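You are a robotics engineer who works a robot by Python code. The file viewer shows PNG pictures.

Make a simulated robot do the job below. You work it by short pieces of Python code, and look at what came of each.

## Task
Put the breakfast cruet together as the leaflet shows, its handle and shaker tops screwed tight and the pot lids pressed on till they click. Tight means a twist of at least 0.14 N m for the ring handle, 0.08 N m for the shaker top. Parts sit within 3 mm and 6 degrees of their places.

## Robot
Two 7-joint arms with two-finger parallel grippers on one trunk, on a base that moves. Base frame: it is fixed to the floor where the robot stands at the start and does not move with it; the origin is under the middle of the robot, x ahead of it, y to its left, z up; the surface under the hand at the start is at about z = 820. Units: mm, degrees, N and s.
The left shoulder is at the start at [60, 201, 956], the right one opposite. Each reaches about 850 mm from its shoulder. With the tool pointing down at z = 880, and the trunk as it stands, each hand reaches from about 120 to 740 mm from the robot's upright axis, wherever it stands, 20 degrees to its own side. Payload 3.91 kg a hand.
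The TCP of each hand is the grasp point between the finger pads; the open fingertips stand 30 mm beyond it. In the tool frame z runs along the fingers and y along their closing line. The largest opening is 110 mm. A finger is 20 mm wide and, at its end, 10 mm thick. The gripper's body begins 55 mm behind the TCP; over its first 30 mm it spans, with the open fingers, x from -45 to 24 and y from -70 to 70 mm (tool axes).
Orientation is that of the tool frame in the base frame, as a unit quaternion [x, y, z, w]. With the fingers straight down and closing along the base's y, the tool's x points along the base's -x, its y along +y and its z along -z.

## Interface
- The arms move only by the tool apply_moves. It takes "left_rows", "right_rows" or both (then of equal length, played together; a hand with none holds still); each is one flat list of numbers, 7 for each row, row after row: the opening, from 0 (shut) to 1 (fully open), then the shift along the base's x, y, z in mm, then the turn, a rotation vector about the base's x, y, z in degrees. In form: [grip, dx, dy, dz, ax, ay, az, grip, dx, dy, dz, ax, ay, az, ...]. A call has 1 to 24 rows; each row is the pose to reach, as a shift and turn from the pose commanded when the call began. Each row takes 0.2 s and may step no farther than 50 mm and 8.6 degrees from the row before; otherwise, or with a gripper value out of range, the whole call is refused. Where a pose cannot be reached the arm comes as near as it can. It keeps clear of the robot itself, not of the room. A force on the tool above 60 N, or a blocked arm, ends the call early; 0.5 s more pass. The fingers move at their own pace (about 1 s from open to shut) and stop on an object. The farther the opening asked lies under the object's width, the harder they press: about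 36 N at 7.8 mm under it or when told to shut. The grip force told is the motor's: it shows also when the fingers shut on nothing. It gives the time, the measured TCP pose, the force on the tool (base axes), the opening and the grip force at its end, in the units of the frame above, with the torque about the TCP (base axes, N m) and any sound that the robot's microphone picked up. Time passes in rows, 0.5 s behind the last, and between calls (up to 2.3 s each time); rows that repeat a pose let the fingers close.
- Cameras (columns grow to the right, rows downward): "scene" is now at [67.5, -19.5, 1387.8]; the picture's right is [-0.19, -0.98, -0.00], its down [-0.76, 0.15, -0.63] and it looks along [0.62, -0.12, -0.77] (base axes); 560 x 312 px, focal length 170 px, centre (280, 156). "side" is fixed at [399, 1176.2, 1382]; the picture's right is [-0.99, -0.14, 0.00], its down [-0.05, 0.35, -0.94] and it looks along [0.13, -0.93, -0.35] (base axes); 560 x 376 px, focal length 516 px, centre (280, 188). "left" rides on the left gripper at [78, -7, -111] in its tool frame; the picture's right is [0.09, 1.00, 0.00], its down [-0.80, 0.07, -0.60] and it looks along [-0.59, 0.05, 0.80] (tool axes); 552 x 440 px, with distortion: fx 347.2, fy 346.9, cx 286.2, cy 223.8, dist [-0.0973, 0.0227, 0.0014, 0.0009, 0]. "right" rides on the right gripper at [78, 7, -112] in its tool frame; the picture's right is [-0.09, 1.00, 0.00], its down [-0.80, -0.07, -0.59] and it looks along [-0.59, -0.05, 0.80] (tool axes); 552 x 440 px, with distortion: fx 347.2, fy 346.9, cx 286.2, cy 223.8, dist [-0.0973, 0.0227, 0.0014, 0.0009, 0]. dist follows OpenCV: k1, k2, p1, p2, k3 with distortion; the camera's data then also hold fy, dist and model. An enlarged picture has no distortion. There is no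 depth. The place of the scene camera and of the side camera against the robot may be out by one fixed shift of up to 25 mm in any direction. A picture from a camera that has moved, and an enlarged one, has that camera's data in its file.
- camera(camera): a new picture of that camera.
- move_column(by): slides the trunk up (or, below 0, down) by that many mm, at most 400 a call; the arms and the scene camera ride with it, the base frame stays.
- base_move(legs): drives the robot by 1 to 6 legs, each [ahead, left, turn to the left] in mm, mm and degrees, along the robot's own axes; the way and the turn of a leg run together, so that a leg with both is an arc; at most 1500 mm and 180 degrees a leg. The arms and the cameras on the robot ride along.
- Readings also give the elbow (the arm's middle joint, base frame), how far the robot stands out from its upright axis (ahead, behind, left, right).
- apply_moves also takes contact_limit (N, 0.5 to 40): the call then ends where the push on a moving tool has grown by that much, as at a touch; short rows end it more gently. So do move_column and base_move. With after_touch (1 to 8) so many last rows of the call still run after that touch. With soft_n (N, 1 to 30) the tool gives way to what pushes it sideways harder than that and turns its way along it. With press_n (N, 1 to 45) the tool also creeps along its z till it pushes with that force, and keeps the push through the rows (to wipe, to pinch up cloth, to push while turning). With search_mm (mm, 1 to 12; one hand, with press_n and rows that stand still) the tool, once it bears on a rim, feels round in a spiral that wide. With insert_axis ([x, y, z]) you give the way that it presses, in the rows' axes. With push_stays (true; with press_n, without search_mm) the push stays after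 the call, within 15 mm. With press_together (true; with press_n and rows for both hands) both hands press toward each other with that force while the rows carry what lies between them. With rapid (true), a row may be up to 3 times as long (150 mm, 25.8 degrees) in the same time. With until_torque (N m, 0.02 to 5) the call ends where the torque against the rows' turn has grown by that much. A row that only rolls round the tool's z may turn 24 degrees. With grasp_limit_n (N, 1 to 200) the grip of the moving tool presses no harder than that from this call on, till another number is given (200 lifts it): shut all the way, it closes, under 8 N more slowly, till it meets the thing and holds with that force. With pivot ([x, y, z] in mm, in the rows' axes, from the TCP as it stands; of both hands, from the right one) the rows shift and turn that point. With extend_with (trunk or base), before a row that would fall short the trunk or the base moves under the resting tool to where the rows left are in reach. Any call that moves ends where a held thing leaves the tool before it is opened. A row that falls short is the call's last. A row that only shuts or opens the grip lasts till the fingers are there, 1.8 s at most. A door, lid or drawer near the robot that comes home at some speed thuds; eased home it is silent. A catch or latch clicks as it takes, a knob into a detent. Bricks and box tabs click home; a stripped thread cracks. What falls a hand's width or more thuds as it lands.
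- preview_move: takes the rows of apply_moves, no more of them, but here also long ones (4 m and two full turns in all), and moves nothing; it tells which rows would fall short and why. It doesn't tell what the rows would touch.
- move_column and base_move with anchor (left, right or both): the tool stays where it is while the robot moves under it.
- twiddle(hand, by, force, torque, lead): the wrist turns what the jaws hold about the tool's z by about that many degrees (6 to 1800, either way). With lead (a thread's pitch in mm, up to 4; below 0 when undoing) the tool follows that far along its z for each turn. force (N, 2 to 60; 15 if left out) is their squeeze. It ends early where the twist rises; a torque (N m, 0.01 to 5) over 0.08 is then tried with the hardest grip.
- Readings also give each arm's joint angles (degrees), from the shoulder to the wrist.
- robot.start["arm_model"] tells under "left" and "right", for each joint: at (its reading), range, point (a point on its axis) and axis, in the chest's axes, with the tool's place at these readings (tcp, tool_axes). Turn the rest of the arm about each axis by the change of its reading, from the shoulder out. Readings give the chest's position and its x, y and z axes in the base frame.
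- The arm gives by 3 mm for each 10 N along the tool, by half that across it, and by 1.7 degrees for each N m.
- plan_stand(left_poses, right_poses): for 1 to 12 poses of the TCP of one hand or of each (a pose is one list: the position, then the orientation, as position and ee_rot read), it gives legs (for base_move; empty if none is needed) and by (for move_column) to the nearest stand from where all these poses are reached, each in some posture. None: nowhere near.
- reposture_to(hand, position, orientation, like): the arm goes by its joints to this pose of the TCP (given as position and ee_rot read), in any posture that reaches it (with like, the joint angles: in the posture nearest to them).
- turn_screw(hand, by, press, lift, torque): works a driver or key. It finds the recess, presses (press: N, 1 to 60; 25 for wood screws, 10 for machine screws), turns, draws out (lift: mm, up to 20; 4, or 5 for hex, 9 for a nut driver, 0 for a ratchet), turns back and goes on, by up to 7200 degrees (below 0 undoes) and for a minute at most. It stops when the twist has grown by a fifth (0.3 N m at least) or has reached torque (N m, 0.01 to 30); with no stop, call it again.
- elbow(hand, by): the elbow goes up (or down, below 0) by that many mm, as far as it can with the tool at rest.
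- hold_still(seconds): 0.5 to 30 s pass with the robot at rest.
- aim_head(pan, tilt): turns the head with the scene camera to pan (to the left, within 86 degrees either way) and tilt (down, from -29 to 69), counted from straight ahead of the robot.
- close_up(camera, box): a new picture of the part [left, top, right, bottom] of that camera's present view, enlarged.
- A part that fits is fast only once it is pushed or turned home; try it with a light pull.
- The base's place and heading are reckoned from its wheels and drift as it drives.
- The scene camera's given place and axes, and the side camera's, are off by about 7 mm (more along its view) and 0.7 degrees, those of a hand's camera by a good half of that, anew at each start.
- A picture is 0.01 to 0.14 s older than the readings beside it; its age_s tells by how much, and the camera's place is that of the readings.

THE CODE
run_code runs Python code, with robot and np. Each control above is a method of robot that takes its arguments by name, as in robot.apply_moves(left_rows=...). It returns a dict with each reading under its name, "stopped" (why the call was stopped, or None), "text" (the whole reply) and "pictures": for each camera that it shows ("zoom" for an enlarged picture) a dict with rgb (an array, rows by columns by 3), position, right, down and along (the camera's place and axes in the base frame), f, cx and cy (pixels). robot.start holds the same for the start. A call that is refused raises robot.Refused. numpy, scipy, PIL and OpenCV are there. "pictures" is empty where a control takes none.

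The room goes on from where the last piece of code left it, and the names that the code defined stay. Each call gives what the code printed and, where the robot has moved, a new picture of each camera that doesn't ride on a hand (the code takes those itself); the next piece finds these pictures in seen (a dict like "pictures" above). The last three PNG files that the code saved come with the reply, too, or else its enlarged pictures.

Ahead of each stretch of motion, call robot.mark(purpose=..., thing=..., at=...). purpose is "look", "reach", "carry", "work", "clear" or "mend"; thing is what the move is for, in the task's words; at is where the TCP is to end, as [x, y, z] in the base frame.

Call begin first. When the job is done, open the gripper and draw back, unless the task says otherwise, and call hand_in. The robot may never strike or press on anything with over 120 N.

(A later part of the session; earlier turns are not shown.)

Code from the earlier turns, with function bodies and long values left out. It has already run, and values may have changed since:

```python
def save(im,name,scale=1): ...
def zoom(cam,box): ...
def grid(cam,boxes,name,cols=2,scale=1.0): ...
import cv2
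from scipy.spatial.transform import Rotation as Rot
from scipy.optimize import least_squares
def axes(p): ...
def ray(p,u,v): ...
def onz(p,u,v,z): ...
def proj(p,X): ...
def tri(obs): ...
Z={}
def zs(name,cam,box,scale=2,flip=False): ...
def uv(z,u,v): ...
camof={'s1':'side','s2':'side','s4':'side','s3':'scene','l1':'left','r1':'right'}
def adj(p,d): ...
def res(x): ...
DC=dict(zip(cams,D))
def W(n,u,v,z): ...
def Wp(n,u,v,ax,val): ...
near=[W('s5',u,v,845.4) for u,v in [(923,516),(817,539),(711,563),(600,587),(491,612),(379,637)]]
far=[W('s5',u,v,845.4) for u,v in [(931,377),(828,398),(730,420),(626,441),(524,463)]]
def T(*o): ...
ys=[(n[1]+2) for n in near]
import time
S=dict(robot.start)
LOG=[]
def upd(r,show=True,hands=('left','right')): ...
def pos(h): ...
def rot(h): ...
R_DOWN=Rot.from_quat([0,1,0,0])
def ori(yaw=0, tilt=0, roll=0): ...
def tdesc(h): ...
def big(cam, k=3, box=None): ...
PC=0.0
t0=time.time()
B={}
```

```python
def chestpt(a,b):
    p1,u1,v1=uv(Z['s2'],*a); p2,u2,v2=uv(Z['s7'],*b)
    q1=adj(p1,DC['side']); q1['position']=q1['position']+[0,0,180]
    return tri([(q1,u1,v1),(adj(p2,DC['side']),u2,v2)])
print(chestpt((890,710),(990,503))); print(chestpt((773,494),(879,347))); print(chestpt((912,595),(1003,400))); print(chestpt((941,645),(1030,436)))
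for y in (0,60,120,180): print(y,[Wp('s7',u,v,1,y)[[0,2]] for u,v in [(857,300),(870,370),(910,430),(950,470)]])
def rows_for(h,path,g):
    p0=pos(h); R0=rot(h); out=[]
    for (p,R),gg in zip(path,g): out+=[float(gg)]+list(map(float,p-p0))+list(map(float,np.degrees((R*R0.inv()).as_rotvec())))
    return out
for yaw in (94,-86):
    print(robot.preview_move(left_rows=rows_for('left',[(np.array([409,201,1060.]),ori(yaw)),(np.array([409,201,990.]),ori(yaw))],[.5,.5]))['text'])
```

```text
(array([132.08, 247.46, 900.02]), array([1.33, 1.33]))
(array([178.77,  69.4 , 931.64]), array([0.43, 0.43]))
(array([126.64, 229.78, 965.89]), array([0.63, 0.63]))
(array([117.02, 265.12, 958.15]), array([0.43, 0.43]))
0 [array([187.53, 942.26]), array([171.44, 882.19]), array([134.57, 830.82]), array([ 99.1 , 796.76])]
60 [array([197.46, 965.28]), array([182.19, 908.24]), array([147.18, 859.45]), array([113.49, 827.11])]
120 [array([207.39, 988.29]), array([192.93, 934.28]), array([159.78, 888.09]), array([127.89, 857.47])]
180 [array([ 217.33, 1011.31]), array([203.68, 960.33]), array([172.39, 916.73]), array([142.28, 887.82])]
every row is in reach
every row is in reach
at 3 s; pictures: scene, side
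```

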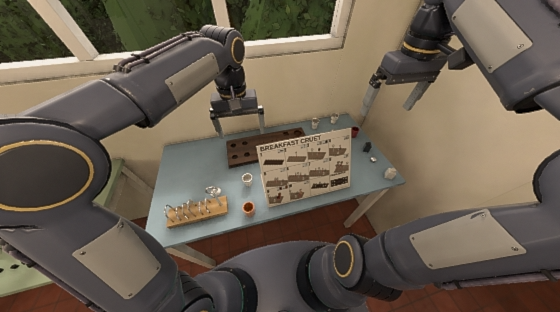

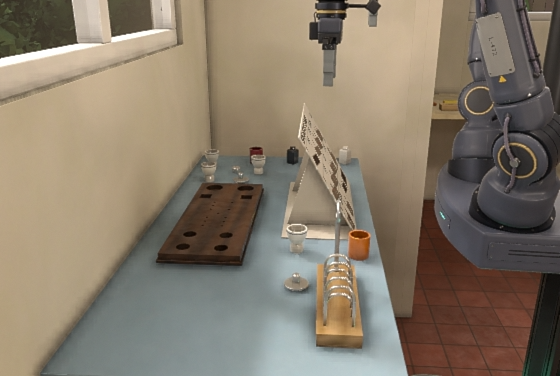

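```python
from scipy.spatial.transform import Slerp
GRIP={'left':1.0,'right':1.0}
def plan(h,wps,vmax=44,wmax=8.0,blend=60,ease=True,n=None,start=None):
    # wps: (p,R,grip); None keeps the last
    P=[pos(h) if start is None else np.array(start[0],float)]; Q=[rot(h) if start is None else start[1]]; G=[GRIP[h]]
    for p,R,g in wps:
        P.append(P[-1] if p is None else np.array(p,float)); Q.append(Q[-1] if R is None else R); G.append(G[-1] if g is None else g)
    P=np.array(P); m=len(P)-1
    L=np.array([max(np.linalg.norm(P[i+1]-P[i]),np.degrees((Q[i+1]*Q[i].inv()).magnitude())*vmax/wmax,1e-3) for i in range(m)])
    s=np.r_[0,np.cumsum(L)]; sl=Slerp(s,Rot.concatenate(Q))
    t=np.linspace(0,s[-1],600)
    pp=np.stack([np.interp(t,s,P[:,k]) for k in range(3)],1)
    for i in range(1,m):
        b=min(blend,L[i-1]/2,L[i]/2); k=(t>s[i]-b)&(t<s[i]+b); a=((t[k]-s[i]+b)/(2*b))[:,None]
        A=P[i]-(P[i]-P[i-1])*b/L[i-1]; C=P[i]+(P[i+1]-P[i])*b/L[i]
        pp[k]=(1-a)**2*A+2*a*(1-a)*P[i]+a*a*C
    qq=sl(t); dq=np.degrees((qq[1:]*qq[:-1].inv()).magnitude()); dp=np.linalg.norm(np.diff(pp,axis=0),axis=1)
    c=np.r_[0,np.cumsum(np.maximum(np.maximum(dp/vmax,dq/wmax),1e-9))]; tot=c[-1]
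    N=n or max(1,int(np.ceil(tot+(1.0 if ease and tot>1 else 0))))
    w=np.ones(N)
    if ease and N>=3: w[0]=.55; w[-1]=.45
    tt=np.interp(np.cumsum(w)/w.sum()*tot,c,t)
    path=[(np.array([np.interp(x,t,pp[:,k]) for k in range(3)]),sl(min(x,s[-1]))) for x in tt]
    return path,list(np.interp(tt,s,G))
def run(plans,show=True,**kw):
    N=max(len(p[0]) for p in plans.values()); nc=int(np.ceil(N/24)); per=int(np.ceil(N/nc))
    ref={h:(pos(h),rot(h)) for h in plans}
    for i in range(0,N,per):
        a={}
        for h,(path,g) in plans.items():
            idx=[min(j,len(path)-1) for j in range(i,min(N,i+per))]; p0,R0=ref[h]; out=[]
            for j in idx: out+=[float(np.clip(g[j],0,1))]+list(map(float,path[j][0]-p0))+list(map(float,np.degrees((path[j][1]*R0.inv()).as_rotvec())))
            a[h+'_rows']=out; ref[h]=path[idx[-1]]; GRIP[h]=g[idx[-1]]
        r=robot.apply_moves(**a,**kw); last=i+per>=N or r['stopped']
        upd(r,show and last,tuple(plans))
        if r['stopped']: break
    return r
def go(h,wps,vmax=44,wmax=8.0,blend=60,ease=True,n=None,show=True,**kw):
    return run({h:plan(h,wps,vmax,wmax,blend,ease,n)},show,**kw)
def prev(h,wps):
    path,g=plan(h,wps,150,25,ease=False)
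    return robot.preview_move(**{h+'_rows':rows_for(h,path[:24],g[:24])})['text']
def view(p,name,box=None,scale=1,flip=True,pts=None):
    im=p['rgb'].copy()
    if pts is not None:
        for u,v in proj(p,pts): cv2.drawMarker(im,(int(round(u)),int(round(v))),(0,255,0),cv2.MARKER_CROSS,9,1)
    if flip: im=im[::-1,::-1]
    if box is not None: im=im[box[1]:box[3],box[0]:box[2]]
    save(im,name,scale)
robot.mark(purpose='reach',thing='ring handle',at=[409.5,201,1065])
go('left',[([412,185,1130],ori(80),.5),([409.5,201,1065],ori(94.2),.42)])
B['L2']=big('left'); view(B['L2'],'a.png')
```

```text
t 6.5 stopped: None ["left joints allow a turn about the tool's z of: [300.0, -130.0]"]
  l [ 408.9  200.3 1065.4] ypr [94.13 -0.16 -0.01] F [-0.2  0.4  1.5] T [ 0.   -0.01  0.01] w 46.0 gf 0.0 
    q [-30.2  20.2 -27.3 110.  -13.7  54.2 106.7] elb [ 161.8  255.8 1454.5] chest z 1136.3
at 6 s; pictures: scene, side, a.png
```

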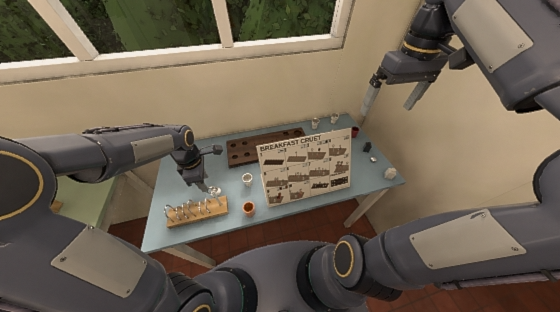

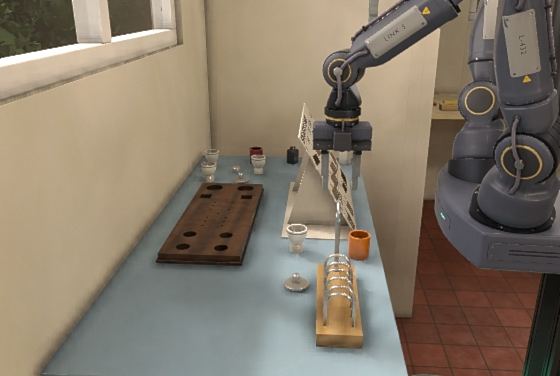

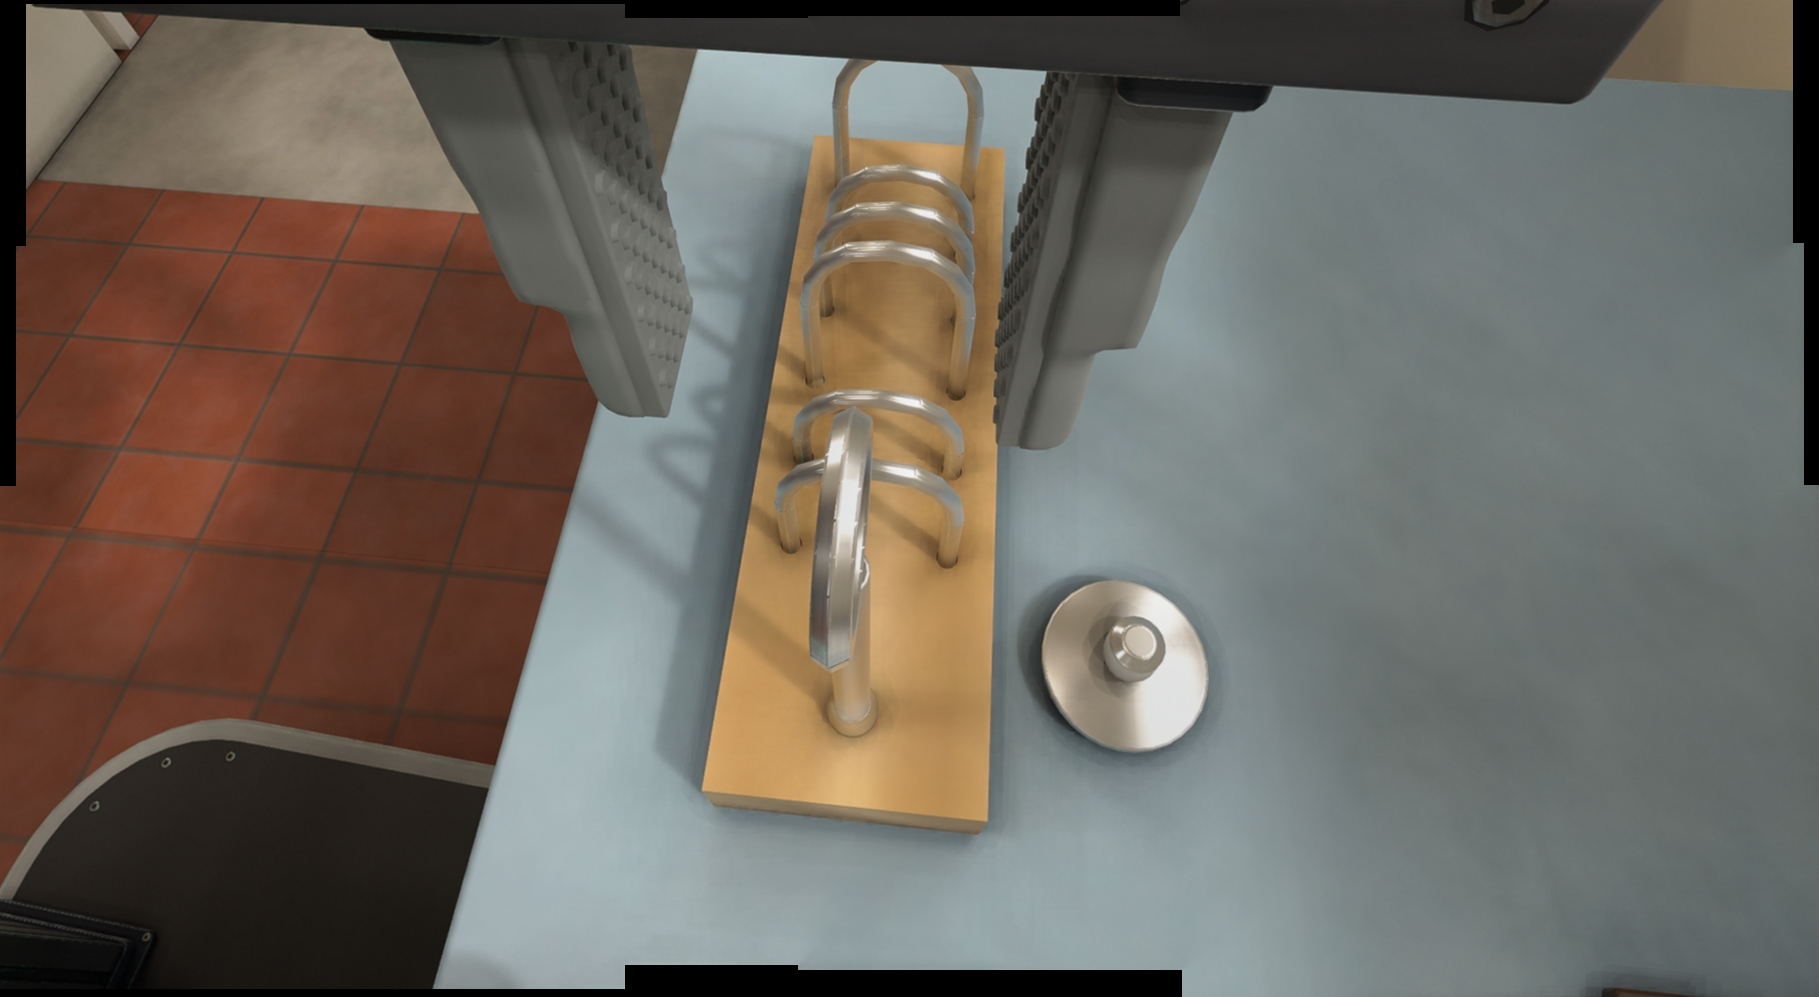

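```python
view(B['L0'],'a.png'); view(B['R0'],'b.png')
B['S2']=big('scene',4,[140,100,420,260]); view(B['S2'],'c.png',flip=False,scale=1.3); print(B['S2']['rgb'].shape)
```

```text
(639, 1119, 3)
at 6 s; pictures: a.png, b.png, c.png
```

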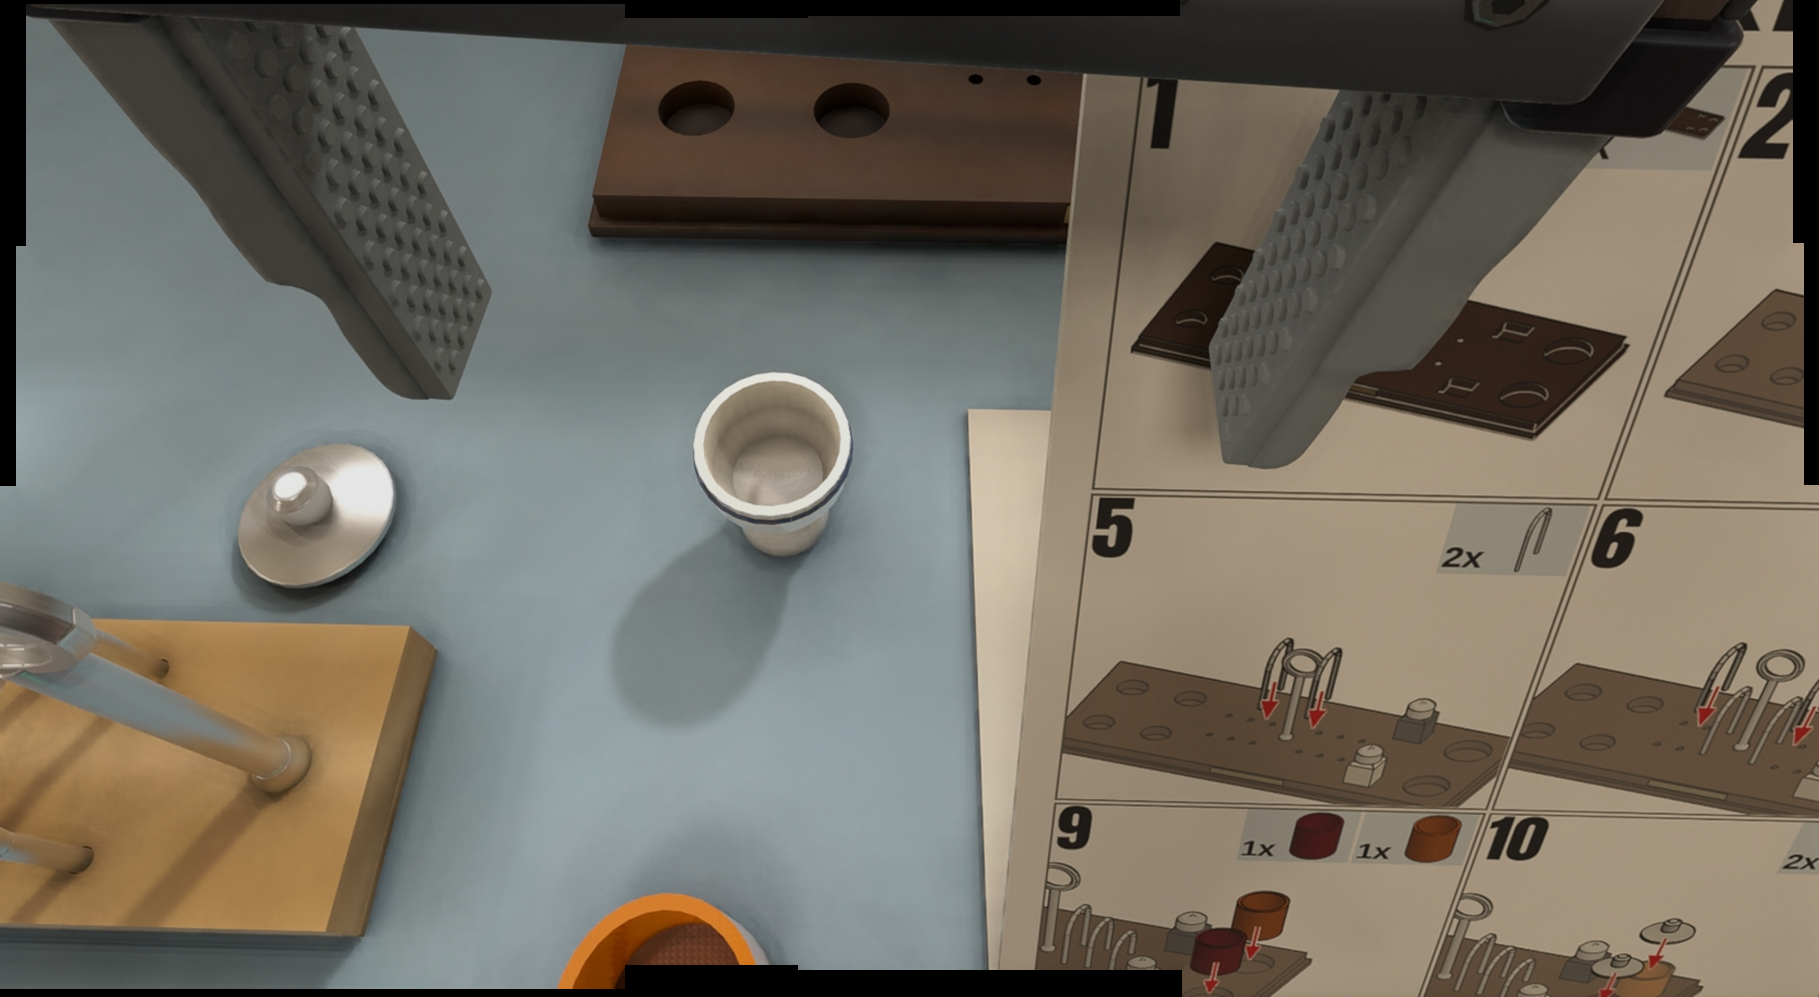

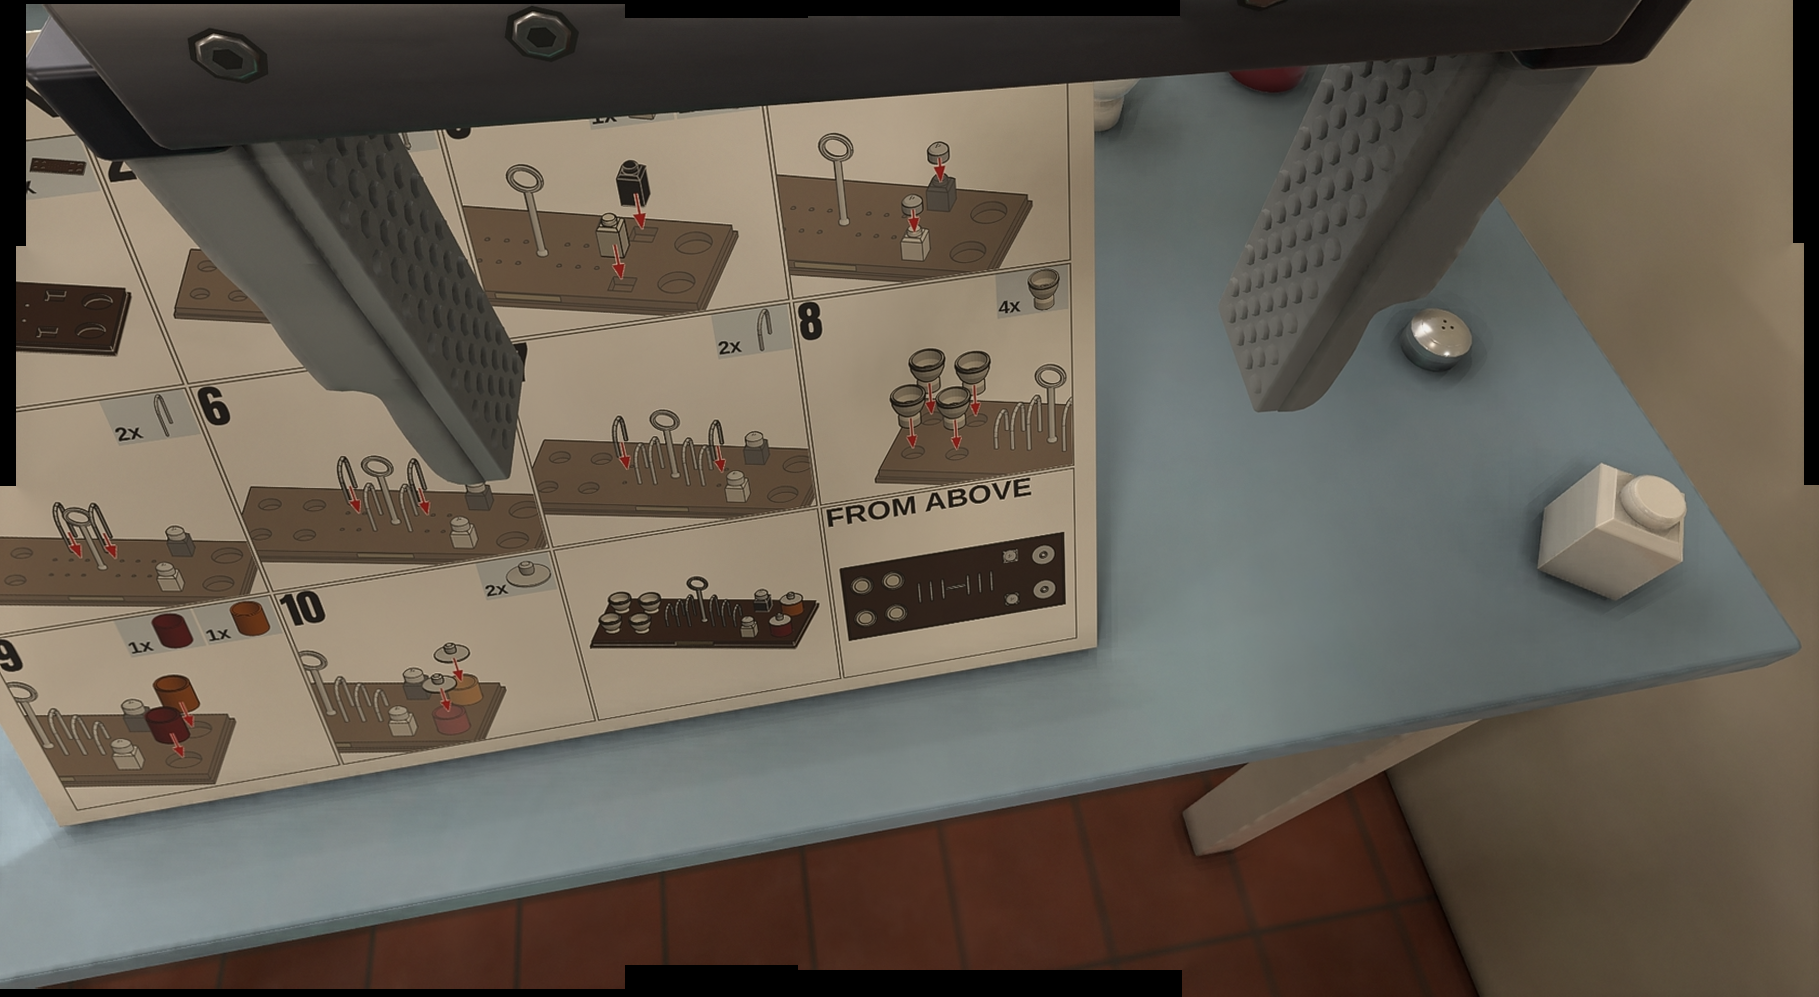

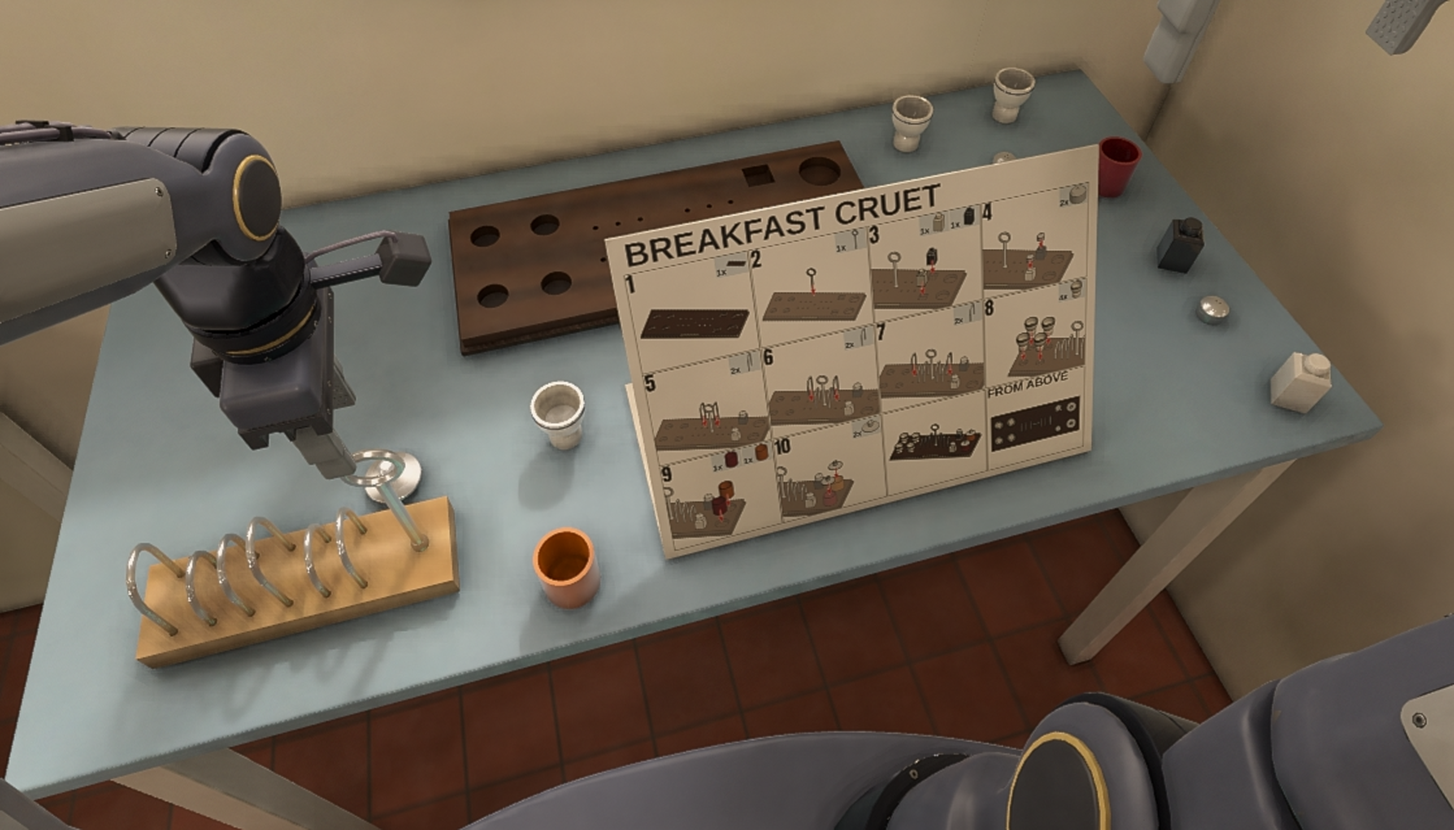

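```python
HE={'left':np.zeros(6),'right':np.zeros(6)}
def cal(p,he=None,dv=None):
    # picture with corrected camera pose
    c=p['cam']; he=HE[c] if he is None else he; R=p['R']; q=dict(p)
    Rm=(R*Rot.from_rotvec(np.radians(he[3:]))*R.inv()).as_matrix(); P=np.array(p['position'])+R.apply(he[:3])
    if dv is not None:
        R2=Rot.from_rotvec(np.radians(dv[3:])).as_matrix(); P=p['tcp']+dv[:3]+R2@(P-p['tcp']); Rm=R2@Rm
    q['position']=P
    for k in('right','down','along'): q[k]=Rm@np.array(p[k])
    return q
def fl(p,u,v): return p['rgb'].shape[1]-1-u,p['rgb'].shape[0]-1-v
OBS={
'rackFR':dict(L0=(409,626),L1=(552,743),L2=(988,821),s4=(946,741)),
'rackNR':dict(L0=(326,931),L1=(514,957),L2=(703,791),s4=(1151,746)),
'rackFRb':dict(L0=(437,649),L1=(565,753),L2=(981,833)),
'rackNRb':dict(L0=(363,936),L1=(529,959),L2=(715,808)),
'rackFL':dict(L1=(6,731),L2=(1004,149),s6=(558,831)),
'rackNL':dict(L2=(815,135),s6=(837,843)),
'lid1':dict(L0=(290,486),L1=(462,637),L2=(1139,640)),
'cNL':dict(L0=(594,195),L1=(665,400),s4=(522,697)),
'cFL':dict(L1=(703,142),s4=(70,681)),
'cFR':dict(R1=(787,138),s4=(316,294)),
'eN2':dict(L0=(696,108),L1=(739,324),s4=(418,650)),
'eN1':dict(L0=(852,110),L1=(857,326),s4=(445,580)),
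'eF2':dict(L1=(752,202),s4=(209,643)),
'eF1':dict(L1=(861,204),s4=(246,575)),
'N+3':dict(L0=(976,79),L1=(951,299),s4=(423,529)),
'N+2':dict(L0=(1034,80),L1=(996,299),s4=(432,506)),
'N+1':dict(L1=(1040,300),s4=(442,484)),
'F+3':dict(L1=(949,231),s4=(317,526)),'F+2':dict(L1=(992,231),s4=(328,503)),'F+1':dict(L1=(1034,232),s4=(339,482)),
'ctr':dict(L1=(1084,266),s4=(402,460)),
'F-3':dict(L1=(1211,235),R1=(586,232),s4=(383,399)),'F-2':dict(L1=(1168,234),R1=(551,237),s4=(373,417)),'F-1':dict(L1=(1126,233),R1=(515,241),s4=(362,437)),
'N-1':dict(L1=(1136,302),R1=(513,296),s4=(461,440)),'N-2':dict(L1=(1181,302),R1=(549,291),s4=(469,420)),'N-3':dict(R1=(586,286),s4=(478,401)),
'potF':dict(R1=(740,188),s4=(382,319)),
'cup1':dict(L0=(772,444),L1=(803,618),s4=(835,541)),
'plate':dict(L0=(968,409),L1=(943,569),s4=(750,594)),
'x1':dict(L0=(1602,503),L1=(1299,711),R0=(186,384),R1=(398,574)),
'x2':dict(L0=(1493,811),L1=(1246,885),R0=(276,589),R1=(445,712)),
'TL':dict(L1=(995,401),R1=(47,391)),
'x3':dict(R0=(792,300),R1=(821,507)),'x4':dict(R0=(821,508),R1=(840,644)),
'BR':dict(R0=(1097,646),R1=(1046,740)),'BL':dict(R0=(64,825),R1=(280,879)),
'lid2':dict(L1=(1655,293),R1=(929,222)),
'white':dict(R0=(1658,497),R1=(1462,633),s4=(1101,95)),
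'whiteb':dict(R0=(1611,601),R1=(1441,702)),
'top1':dict(R0=(1447,324),R1=(1328,475)),
'cup4':dict(R1=(1067,235),s4=(623,149)),'red':dict(R1=(1216,191),s4=(611,103)),
}
FING=[('L1',110.1,-1,1,491,293),('L1',110.1,1,1,453,398),('L1',110.1,-1,-1,1210,348),('L1',110.1,1,-1,1224,462),('L2',46,-1,1,692,300),('L2',46,1,1,667,417),('L2',46,1,-1,1001,445),
('R1',109.9,-1,1,522,365),('R1',109.9,1,1,508,478),('R1',109.9,-1,-1,1220,307),('R1',109.9,1,-1,1255,411)]
PLANE=[k for k in OBS if k[:2] in('cN','cF','eN','eF','N+','N-','F+','F-','ct','po')]
def pic_uv(n,u,v):
    if n in B: return (B[n],)+fl(B[n],u,v)
    return uv(Z[n],u,v)
STAND={}
def stand_adj(q,d,c):
    Rm=Rot.from_euler('z',d[2],degrees=True).as_matrix(); q=dict(q); q['position']=c+Rm@(q['position']-c)+[d[0],d[1],0]
    for k in('right','down','along'): q[k]=Rm@np.array(q[k])
    return q
def BA(verbose=True):
    from scipy.sparse import lil_matrix
    vs=sorted({n for o in OBS.values() for n in o if n in B}); names=list(OBS); ns=max([B[n].get('stand',0) for n in vs])
    X0=np.array([tri([((cal(B[n]) if n in B else adj(Z[n],DC['side'])),)+pic_uv(n,*o)[1:] for n,o in OBS[k].items()])[0] for k in names])
    per={n:[(i,)+pic_uv(n,*OBS[k][n])[1:] for i,k in enumerate(names) if n in OBS[k]] for n in {n for o in OBS.values() for n in o}}
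    per={n:np.array(v) for n,v in per.items()}; nv=len(vs); o1=21+6*nv; o2=o1+3*ns
    def res(x,lab=None):
        he={'left':x[:6],'right':x[6:12]}; ds=x[12:18]; fa=x[18:21]; dv=x[21:o1].reshape(-1,6); st=x[o1:o2].reshape(-1,3); X=x[o2:].reshape(-1,3)
        r=[x[0:3]/2.5,x[3:6]/.3,x[6:9]/2.5,x[9:12]/.3,ds[:3]/20,ds[3:]/.7,(fa-[10,0,30])/[1.5,1,1.0],(dv/[.3,.3,.3,.07,.07,.07]).ravel(),(st/[15,15,1.5]).ravel()]
        for n,a in per.items():
            if n in B:
                q=cal(B[n],he[B[n]['cam']],dv[vs.index(n)]); sg=1.0; k=B[n].get('stand',0)
                if k: q=stand_adj(q,st[k-1],np.array([700.,-70,0]))
            else: q=adj(Z[n],ds); sg=.7
            e=(proj(q,X[a[:,0].astype(int)])-a[:,1:])/sg; r.append(e.ravel())
            if lab is not None: lab+=[(n,names[int(i)],ee) for i,ee in zip(a[:,0],e)]
        for n,w,sx,sy,u,v in FING:
            p=B[n]; e=(proj(cal(p,he[p['cam']]),p['tcp']+p['R'].apply([sx*fa[0],sy*(w/2+fa[1]),fa[2]]))[0]-fl(p,u,v))/2.5; r.append(e)
            if lab is not None: lab.append((n,'fing',e))
        zz=X[[names.index(k) for k in PLANE],2]; r.append((zz-zz.mean())/.15)
        zz=X[[names.index(k) for k in('rackFR','rackNR','rackFL','rackNL')],2]; r.append((zz-zz.mean())/.15)
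        return np.concatenate(r)
    x0=np.r_[HE['left'],HE['right'],DC['side'],10,0,30,np.zeros(6*nv+3*ns),X0.ravel()]
    s=least_squares(res,x0,loss='soft_l1',f_scale=2,x_scale='jac'); x=s.x; lab=[]; res(x,lab)
    HE['left']=x[:6].copy(); HE['right']=x[6:12].copy(); DC['side']=x[12:18].copy()
    sd_=np.sqrt(np.diag(np.linalg.inv(s.jac.T@s.jac)))
    if verbose:
        print('HE',HE,'sd',sd_[:12],'side',DC['side'],'fing',x[18:21],'rms',np.sqrt((s.fun**2).mean())); print('stands',x[o1:o2])
        for n,d in zip(vs,x[21:o1].reshape(-1,6)): print(n,d)
        print([(a,b,np.round(e,1)) for a,b,e in lab if np.abs(e).max()>2])
    return dict(zip(names,x[o2:].reshape(-1,3))),dict(zip(vs,x[21:o1].reshape(-1,6))),x[o1:o2].reshape(-1,3)
XX,DV,ST=BA()
for k in XX: print(k,XX[k])
```

```text
HE {'left': array([-1.1 , -4.07,  3.82,  0.03,  0.23, -0.35]), 'right': array([ 2.4 ,  0.71, -1.04, -0.82, -0.52,  0.03])} sd [0.62 0.4  1.12 0.09 0.11 0.13 0.63 0.45 1.14 0.12 0.13 0.1 ] side [-13.55   1.5   15.17  -0.12  -0.14   0.11] fing [ 9.43  1.37 29.73] rms 0.993722738230322
stands []
L0 [-0.29 -0.48  0.24 -0.08 -0.03  0.02]
L1 [ 0.25  0.2  -0.21  0.09  0.04  0.06]
L2 [ 0.09  0.12 -0.01  0.   -0.01 -0.06]
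R0 [-0.06 -0.02 -0.24 -0.01  0.04  0.03]
R1 [ 0.01  0.09  0.22  0.02 -0.07 -0.01]
[('R1', 'x1', array([ 2.9, -0.6])), ('L1', 'x2', array([-11.6,   1. ])), ('s4', 'rackNR', array([-2.2, -0.1])), ('L1', 'fing', array([-0.3,  2.1])), ('L1', 'fing', array([0.1, 2.3])), ('L2', 'fing', array([ 0.1, -6.6])), ('L2', 'fing', array([ 0.3, -3.1])), ('L2', 'fing', array([ 0.3, -3.6]))]
rackFR [451.05 174.81 848.3 ]
rackNR [371.53 168.73 848.31]
rackFRb [451.4  175.23 821.99]
rackNRb [371.85 168.41 824.28]
rackFL [432.83 423.86 848.3 ]
rackNL [353.23 418.65 848.34]
lid1 [491.55 230.17 850.04]
cNL [626.44 160.77 848.1 ]
cFL [815.7  175.5  848.16]
cFR [ 849.77 -303.41  848.13]
eN2 [678.73 128.43 848.15]
eN1 [683.8   60.44 848.16]
eF2 [768.92 135.19 848.18]
eF1 [773.96  67.03 848.16]
N+3 [707.65   7.32 848.15]
N+2 [709.78 -18.67 848.15]
N+1 [711.75 -44.63 848.16]
F+3 [757.64  11.01 848.16]
F+2 [760.03 -15.32 848.16]
F+1 [761.78 -40.96 848.15]
ctr [738.64 -70.93 848.16]
F-3 [ 769.25 -148.93  848.15]
F-2 [ 767.46 -122.88  848.16]
F-1 [765.98 -96.89 848.17]
N-1 [ 715.66 -100.52  848.15]
N-2 [ 717.76 -126.43  848.16]
N-3 [ 719.14 -152.5   848.15]
potF [ 800.68 -265.11  848.15]
cup1 [507.04  66.66 881.83]
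plate [555.46   3.11 823.6 ]
x1 [ 462.07 -113.2   983.24]
x2 [ 418.72 -117.05  906.62]
TL [ 513.69   -0.23 1087.13]
x3 [ 476.73 -315.    981.77]
x4 [ 436.08 -318.02  895.33]
BR [ 391.58 -428.39  830.19]
BL [363.53 -10.72 824.29]
lid2 [ 752.63 -406.67  846.12]
white [ 413.12 -652.87  884.5 ]
whiteb [ 393.58 -663.37  814.06]
top1 [ 529.53 -637.83  835.09]
cup4 [ 705.63 -497.57  880.72]
red [ 736.56 -614.51  877.08]
at 6 s; pictures: none, as the robot has not moved
```

```python
del OBS['x2']['L1']; FING=[f for f in FING if not(f[0]=='L2' and f[2]==-1)]
XX,DV,ST=BA()
def C(n):
    p=B[n]; q=cal(p,None,DV.get(n)); k=p.get('stand',0)
    if k and k<=len(ST): q=stand_adj(q,ST[k-1],np.array([700.,-70,0]))
    return q
def TR(**o): return tri([(C(n),)+fl(B[n],*a) for n,a in o.items()])
def PZ(n,u,v,z): return onz(C(n),*fl(B[n],u,v),z)
def PP(n,u,v,p0,nrm):
    o,d=ray(C(n),*fl(B[n],u,v)); return o+d*np.dot(np.array(p0)-o,nrm)/np.dot(d,nrm)
zt=XX['ctr'][2]; print(zt,XX['rackFR'],XX['rackNR'],XX['rackFL'],XX['rackNL'],XX['ctr'])
print('collar',TR(L0=(280,763),L1=(474,843),L2=(852,713)))
print('ring',TR(L1=(341,787),L2=(841,539)))
def circ(c,r,a,b,n=40): 
    t=np.linspace(0,2*np.pi,n,endpoint=False)[:,None]; return np.array(c)+r*(np.cos(t)*np.array(a)+np.sin(t)*np.array(b))
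c=TR(L1=(341,787),L2=(841,539))[0]; ur=np.array([-np.sin(np.radians(4.2)),np.cos(np.radians(4.2)),0])
view(C('L2'),'a.png',[700,380,1000,760],3,pts=circ(c,24,ur,[0,0,1])); view(C('L1'),'b.png',[220,700,560,900],4,pts=circ(c,24,ur,[0,0,1]))
```

```text
HE {'left': array([-1.28, -3.92,  3.4 ,  0.05,  0.27, -0.27]), 'right': array([ 2.36,  0.91, -1.05, -0.77, -0.5 ,  0.08])} sd [0.63 0.41 1.11 0.1  0.11 0.13 0.65 0.46 1.15 0.12 0.13 0.1 ] side [-12.21   1.84  14.74  -0.14  -0.12   0.06] fing [ 9.31  1.42 29.77] rms 0.6451606544459231
stands []
L0 [-0.31 -0.58  0.31 -0.09 -0.01  0.04]
L1 [ 0.21  0.26 -0.26  0.09  0.03  0.05]
L2 [ 0.12  0.14 -0.02  0.   -0.02 -0.06]
R0 [-0.06 -0.05 -0.23 -0.01  0.04  0.03]
R1 [ 0.02  0.09  0.2   0.03 -0.07 -0.01]
[('R1', 'x1', array([ 3.1, -0.6])), ('L2', 'fing', array([ 0.3, -3.6])), ('L2', 'fing', array([ 0.2, -4. ]))]
847.9686367833741 [451.19 174.8  848.26] [371.58 168.83 848.28] [433.31 424.05 848.27] [353.64 418.91 848.3 ] [738.65 -71.5  847.97]
collar (array([409.18, 195.  , 854.65]), array([0.03, 0.57, 0.55]))
ring (array([409.16, 194.62, 990.97]), array([1.01, 1.01]))
at 6 s; pictures: a.png, b.png
```

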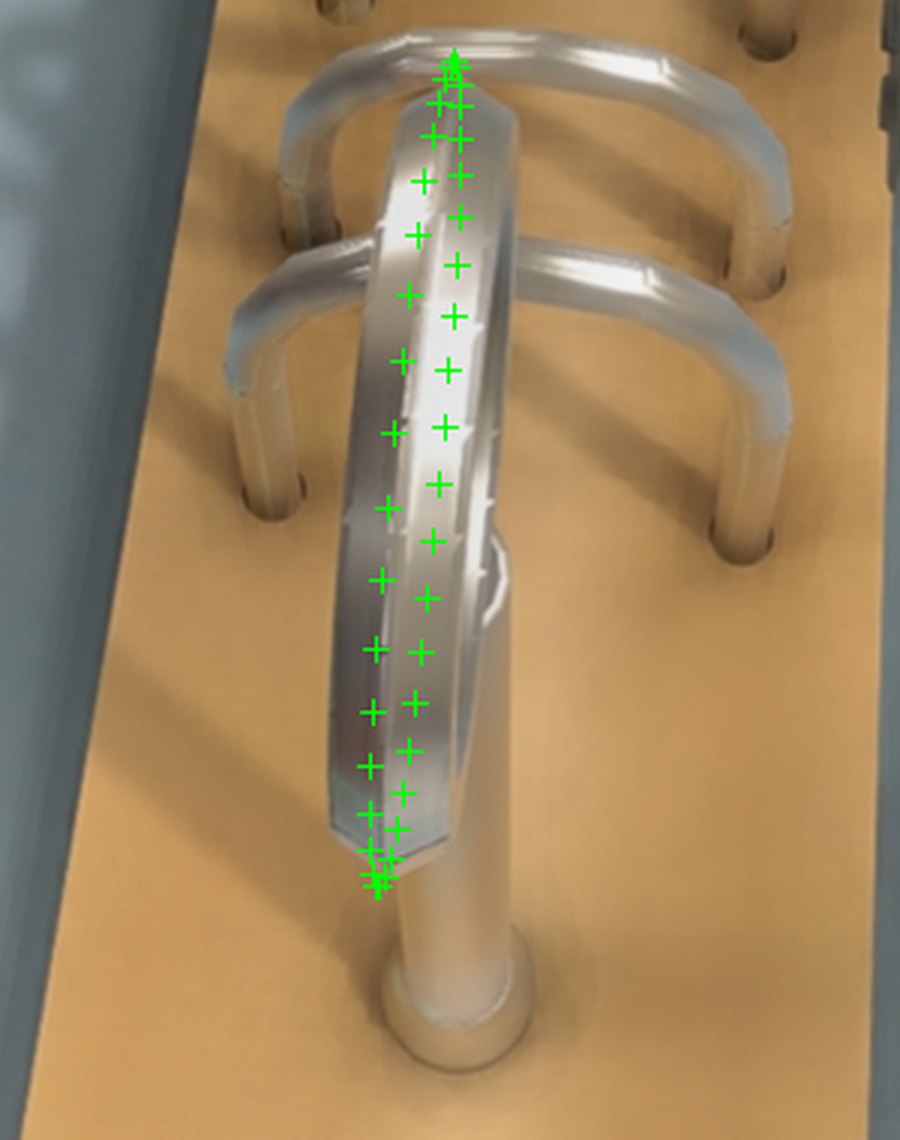

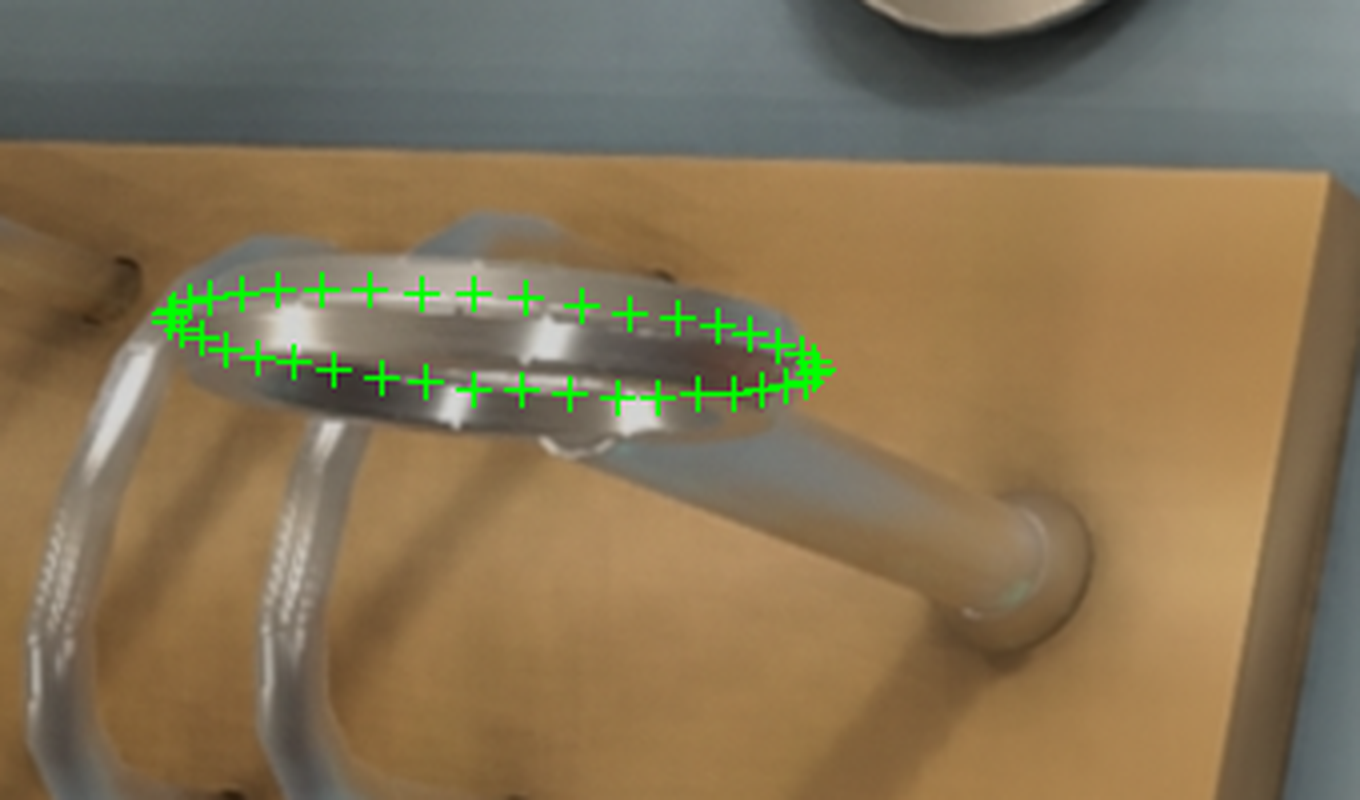

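```python
def grip(h,g,show=True,**kw):
    r=robot.apply_moves(**{h+'_rows':[float(g),0,0,0,0,0,0]},**kw); GRIP[h]=g; return upd(r,show,(h,))
robot.mark(purpose='reach',thing='ring handle',at=[409.2,194.8,982])
go('left',[([409.2,194.8,1035],ori(94.2),.3),([409.2,194.8,982],None,.22)],vmax=30)
B['L3']=big('left',3,[130,60,420,300])
grip('left',0)
B['L4']=big('left',3,[130,60,420,300]); view(B['L3'],'a.png'); view(B['L4'],'b.png')
```

```text
t 8.3 stopped: None ["left joints allow a turn about the tool's z of: [320.0, -130.0]"]
  l [409.  196.3 982.9] ypr [94.3   0.17 -0.16] F [0.1 0.8 0.7] T [0.   0.01 0.  ] w 23.6 gf 0.0 
    q [-24.6  30.9 -26.1 114.6 -11.1  38.2 104.8] elb [ 218.4  231.9 1433.5] chest z 1136.3
t 9.7 stopped: None ["left joints allow a turn about the tool's z of: [320.0, -130.0]"]
  l [408.9 196.  982.7] ypr [94.3   0.17 -0.16] F [ 0.7 -0.8  0.4] T [ 0.   -0.03 -0.04] w 9.0 gf 35.6 
    q [-24.8  30.7 -26.2 114.8 -11.2  38.1 104.9] elb [ 219.8  231.  1433.3] chest z 1136.2
at 10 s; pictures: scene, side, a.png, b.png
```

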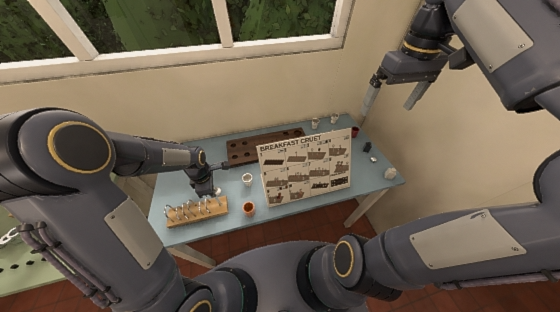

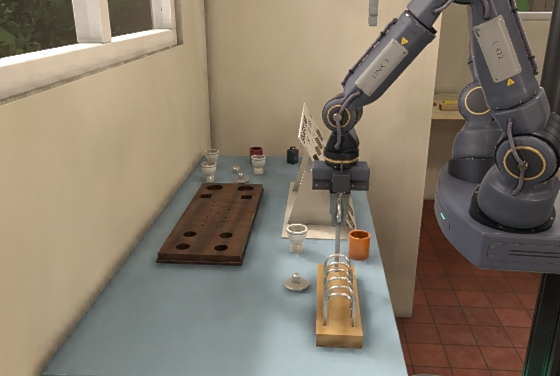

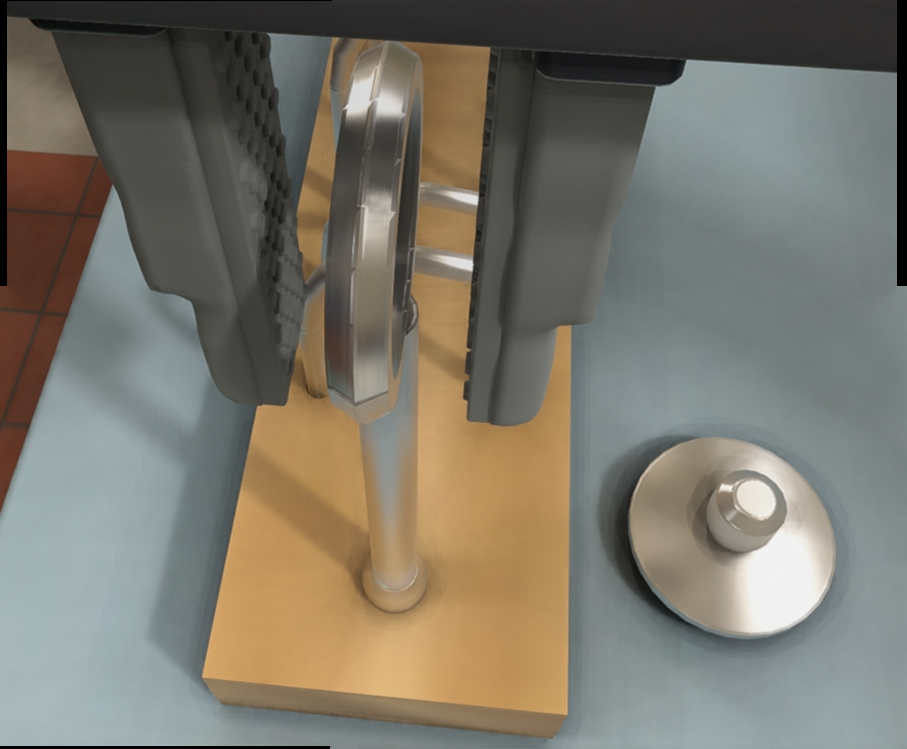

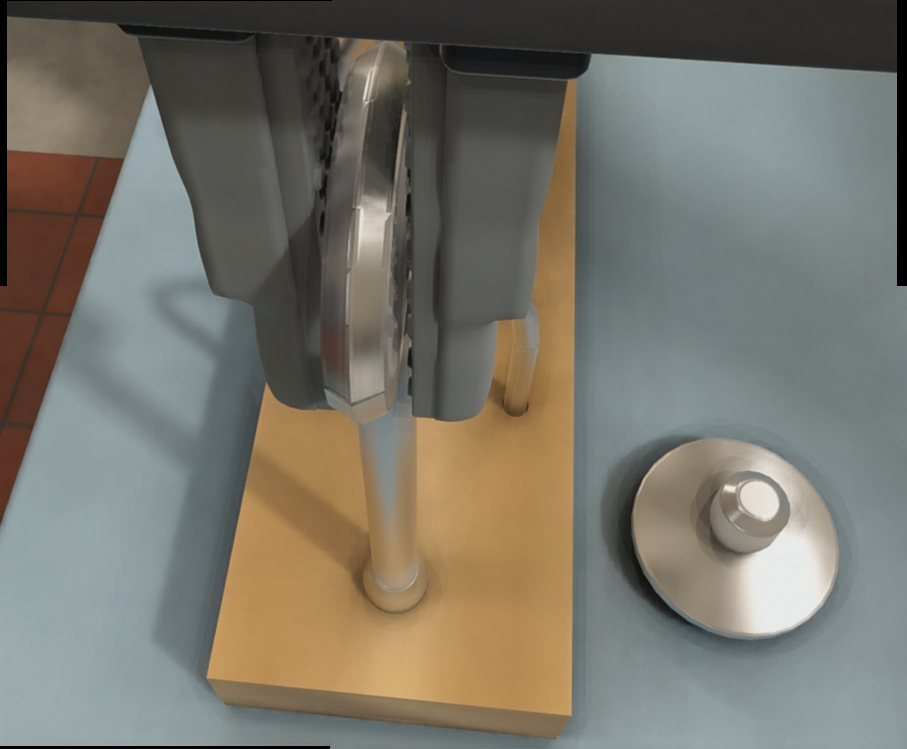

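```python
H_TCP0=pos('left'); H_R0=rot('left')
robot.mark(purpose='carry',thing='ring handle',at=[409,196,1125])
p=pos('left')
path=[(p+[0,0,dz],rot('left')) for dz in (4,10,18,30,55,90,125,142)]
r=run({'left':(path,[0]*len(path))})
B['L5']=big('left',3); view(B['L5'],'a.png')
zs('s8','side',[300,120,380,260],2); camof['s8']='side'
```

```text
t 11.8 stopped: None ["left joints allow a turn about the tool's z of: [290.0, -140.0]"]
  l [ 409.2  196.2 1125. ] ypr [94.3   0.08 -0.08] F [ 0.7  0.6 -1.3] T [ 0.   -0.01  0.  ] w 9.0 gf 35.9 
    q [-34.6  15.  -27.2 104.5 -14.3  65.6 108.6] elb [ 132.4  270.  1459.8] chest z 1136.2
at 12 s; pictures: scene, side, a.png, s8.png
```

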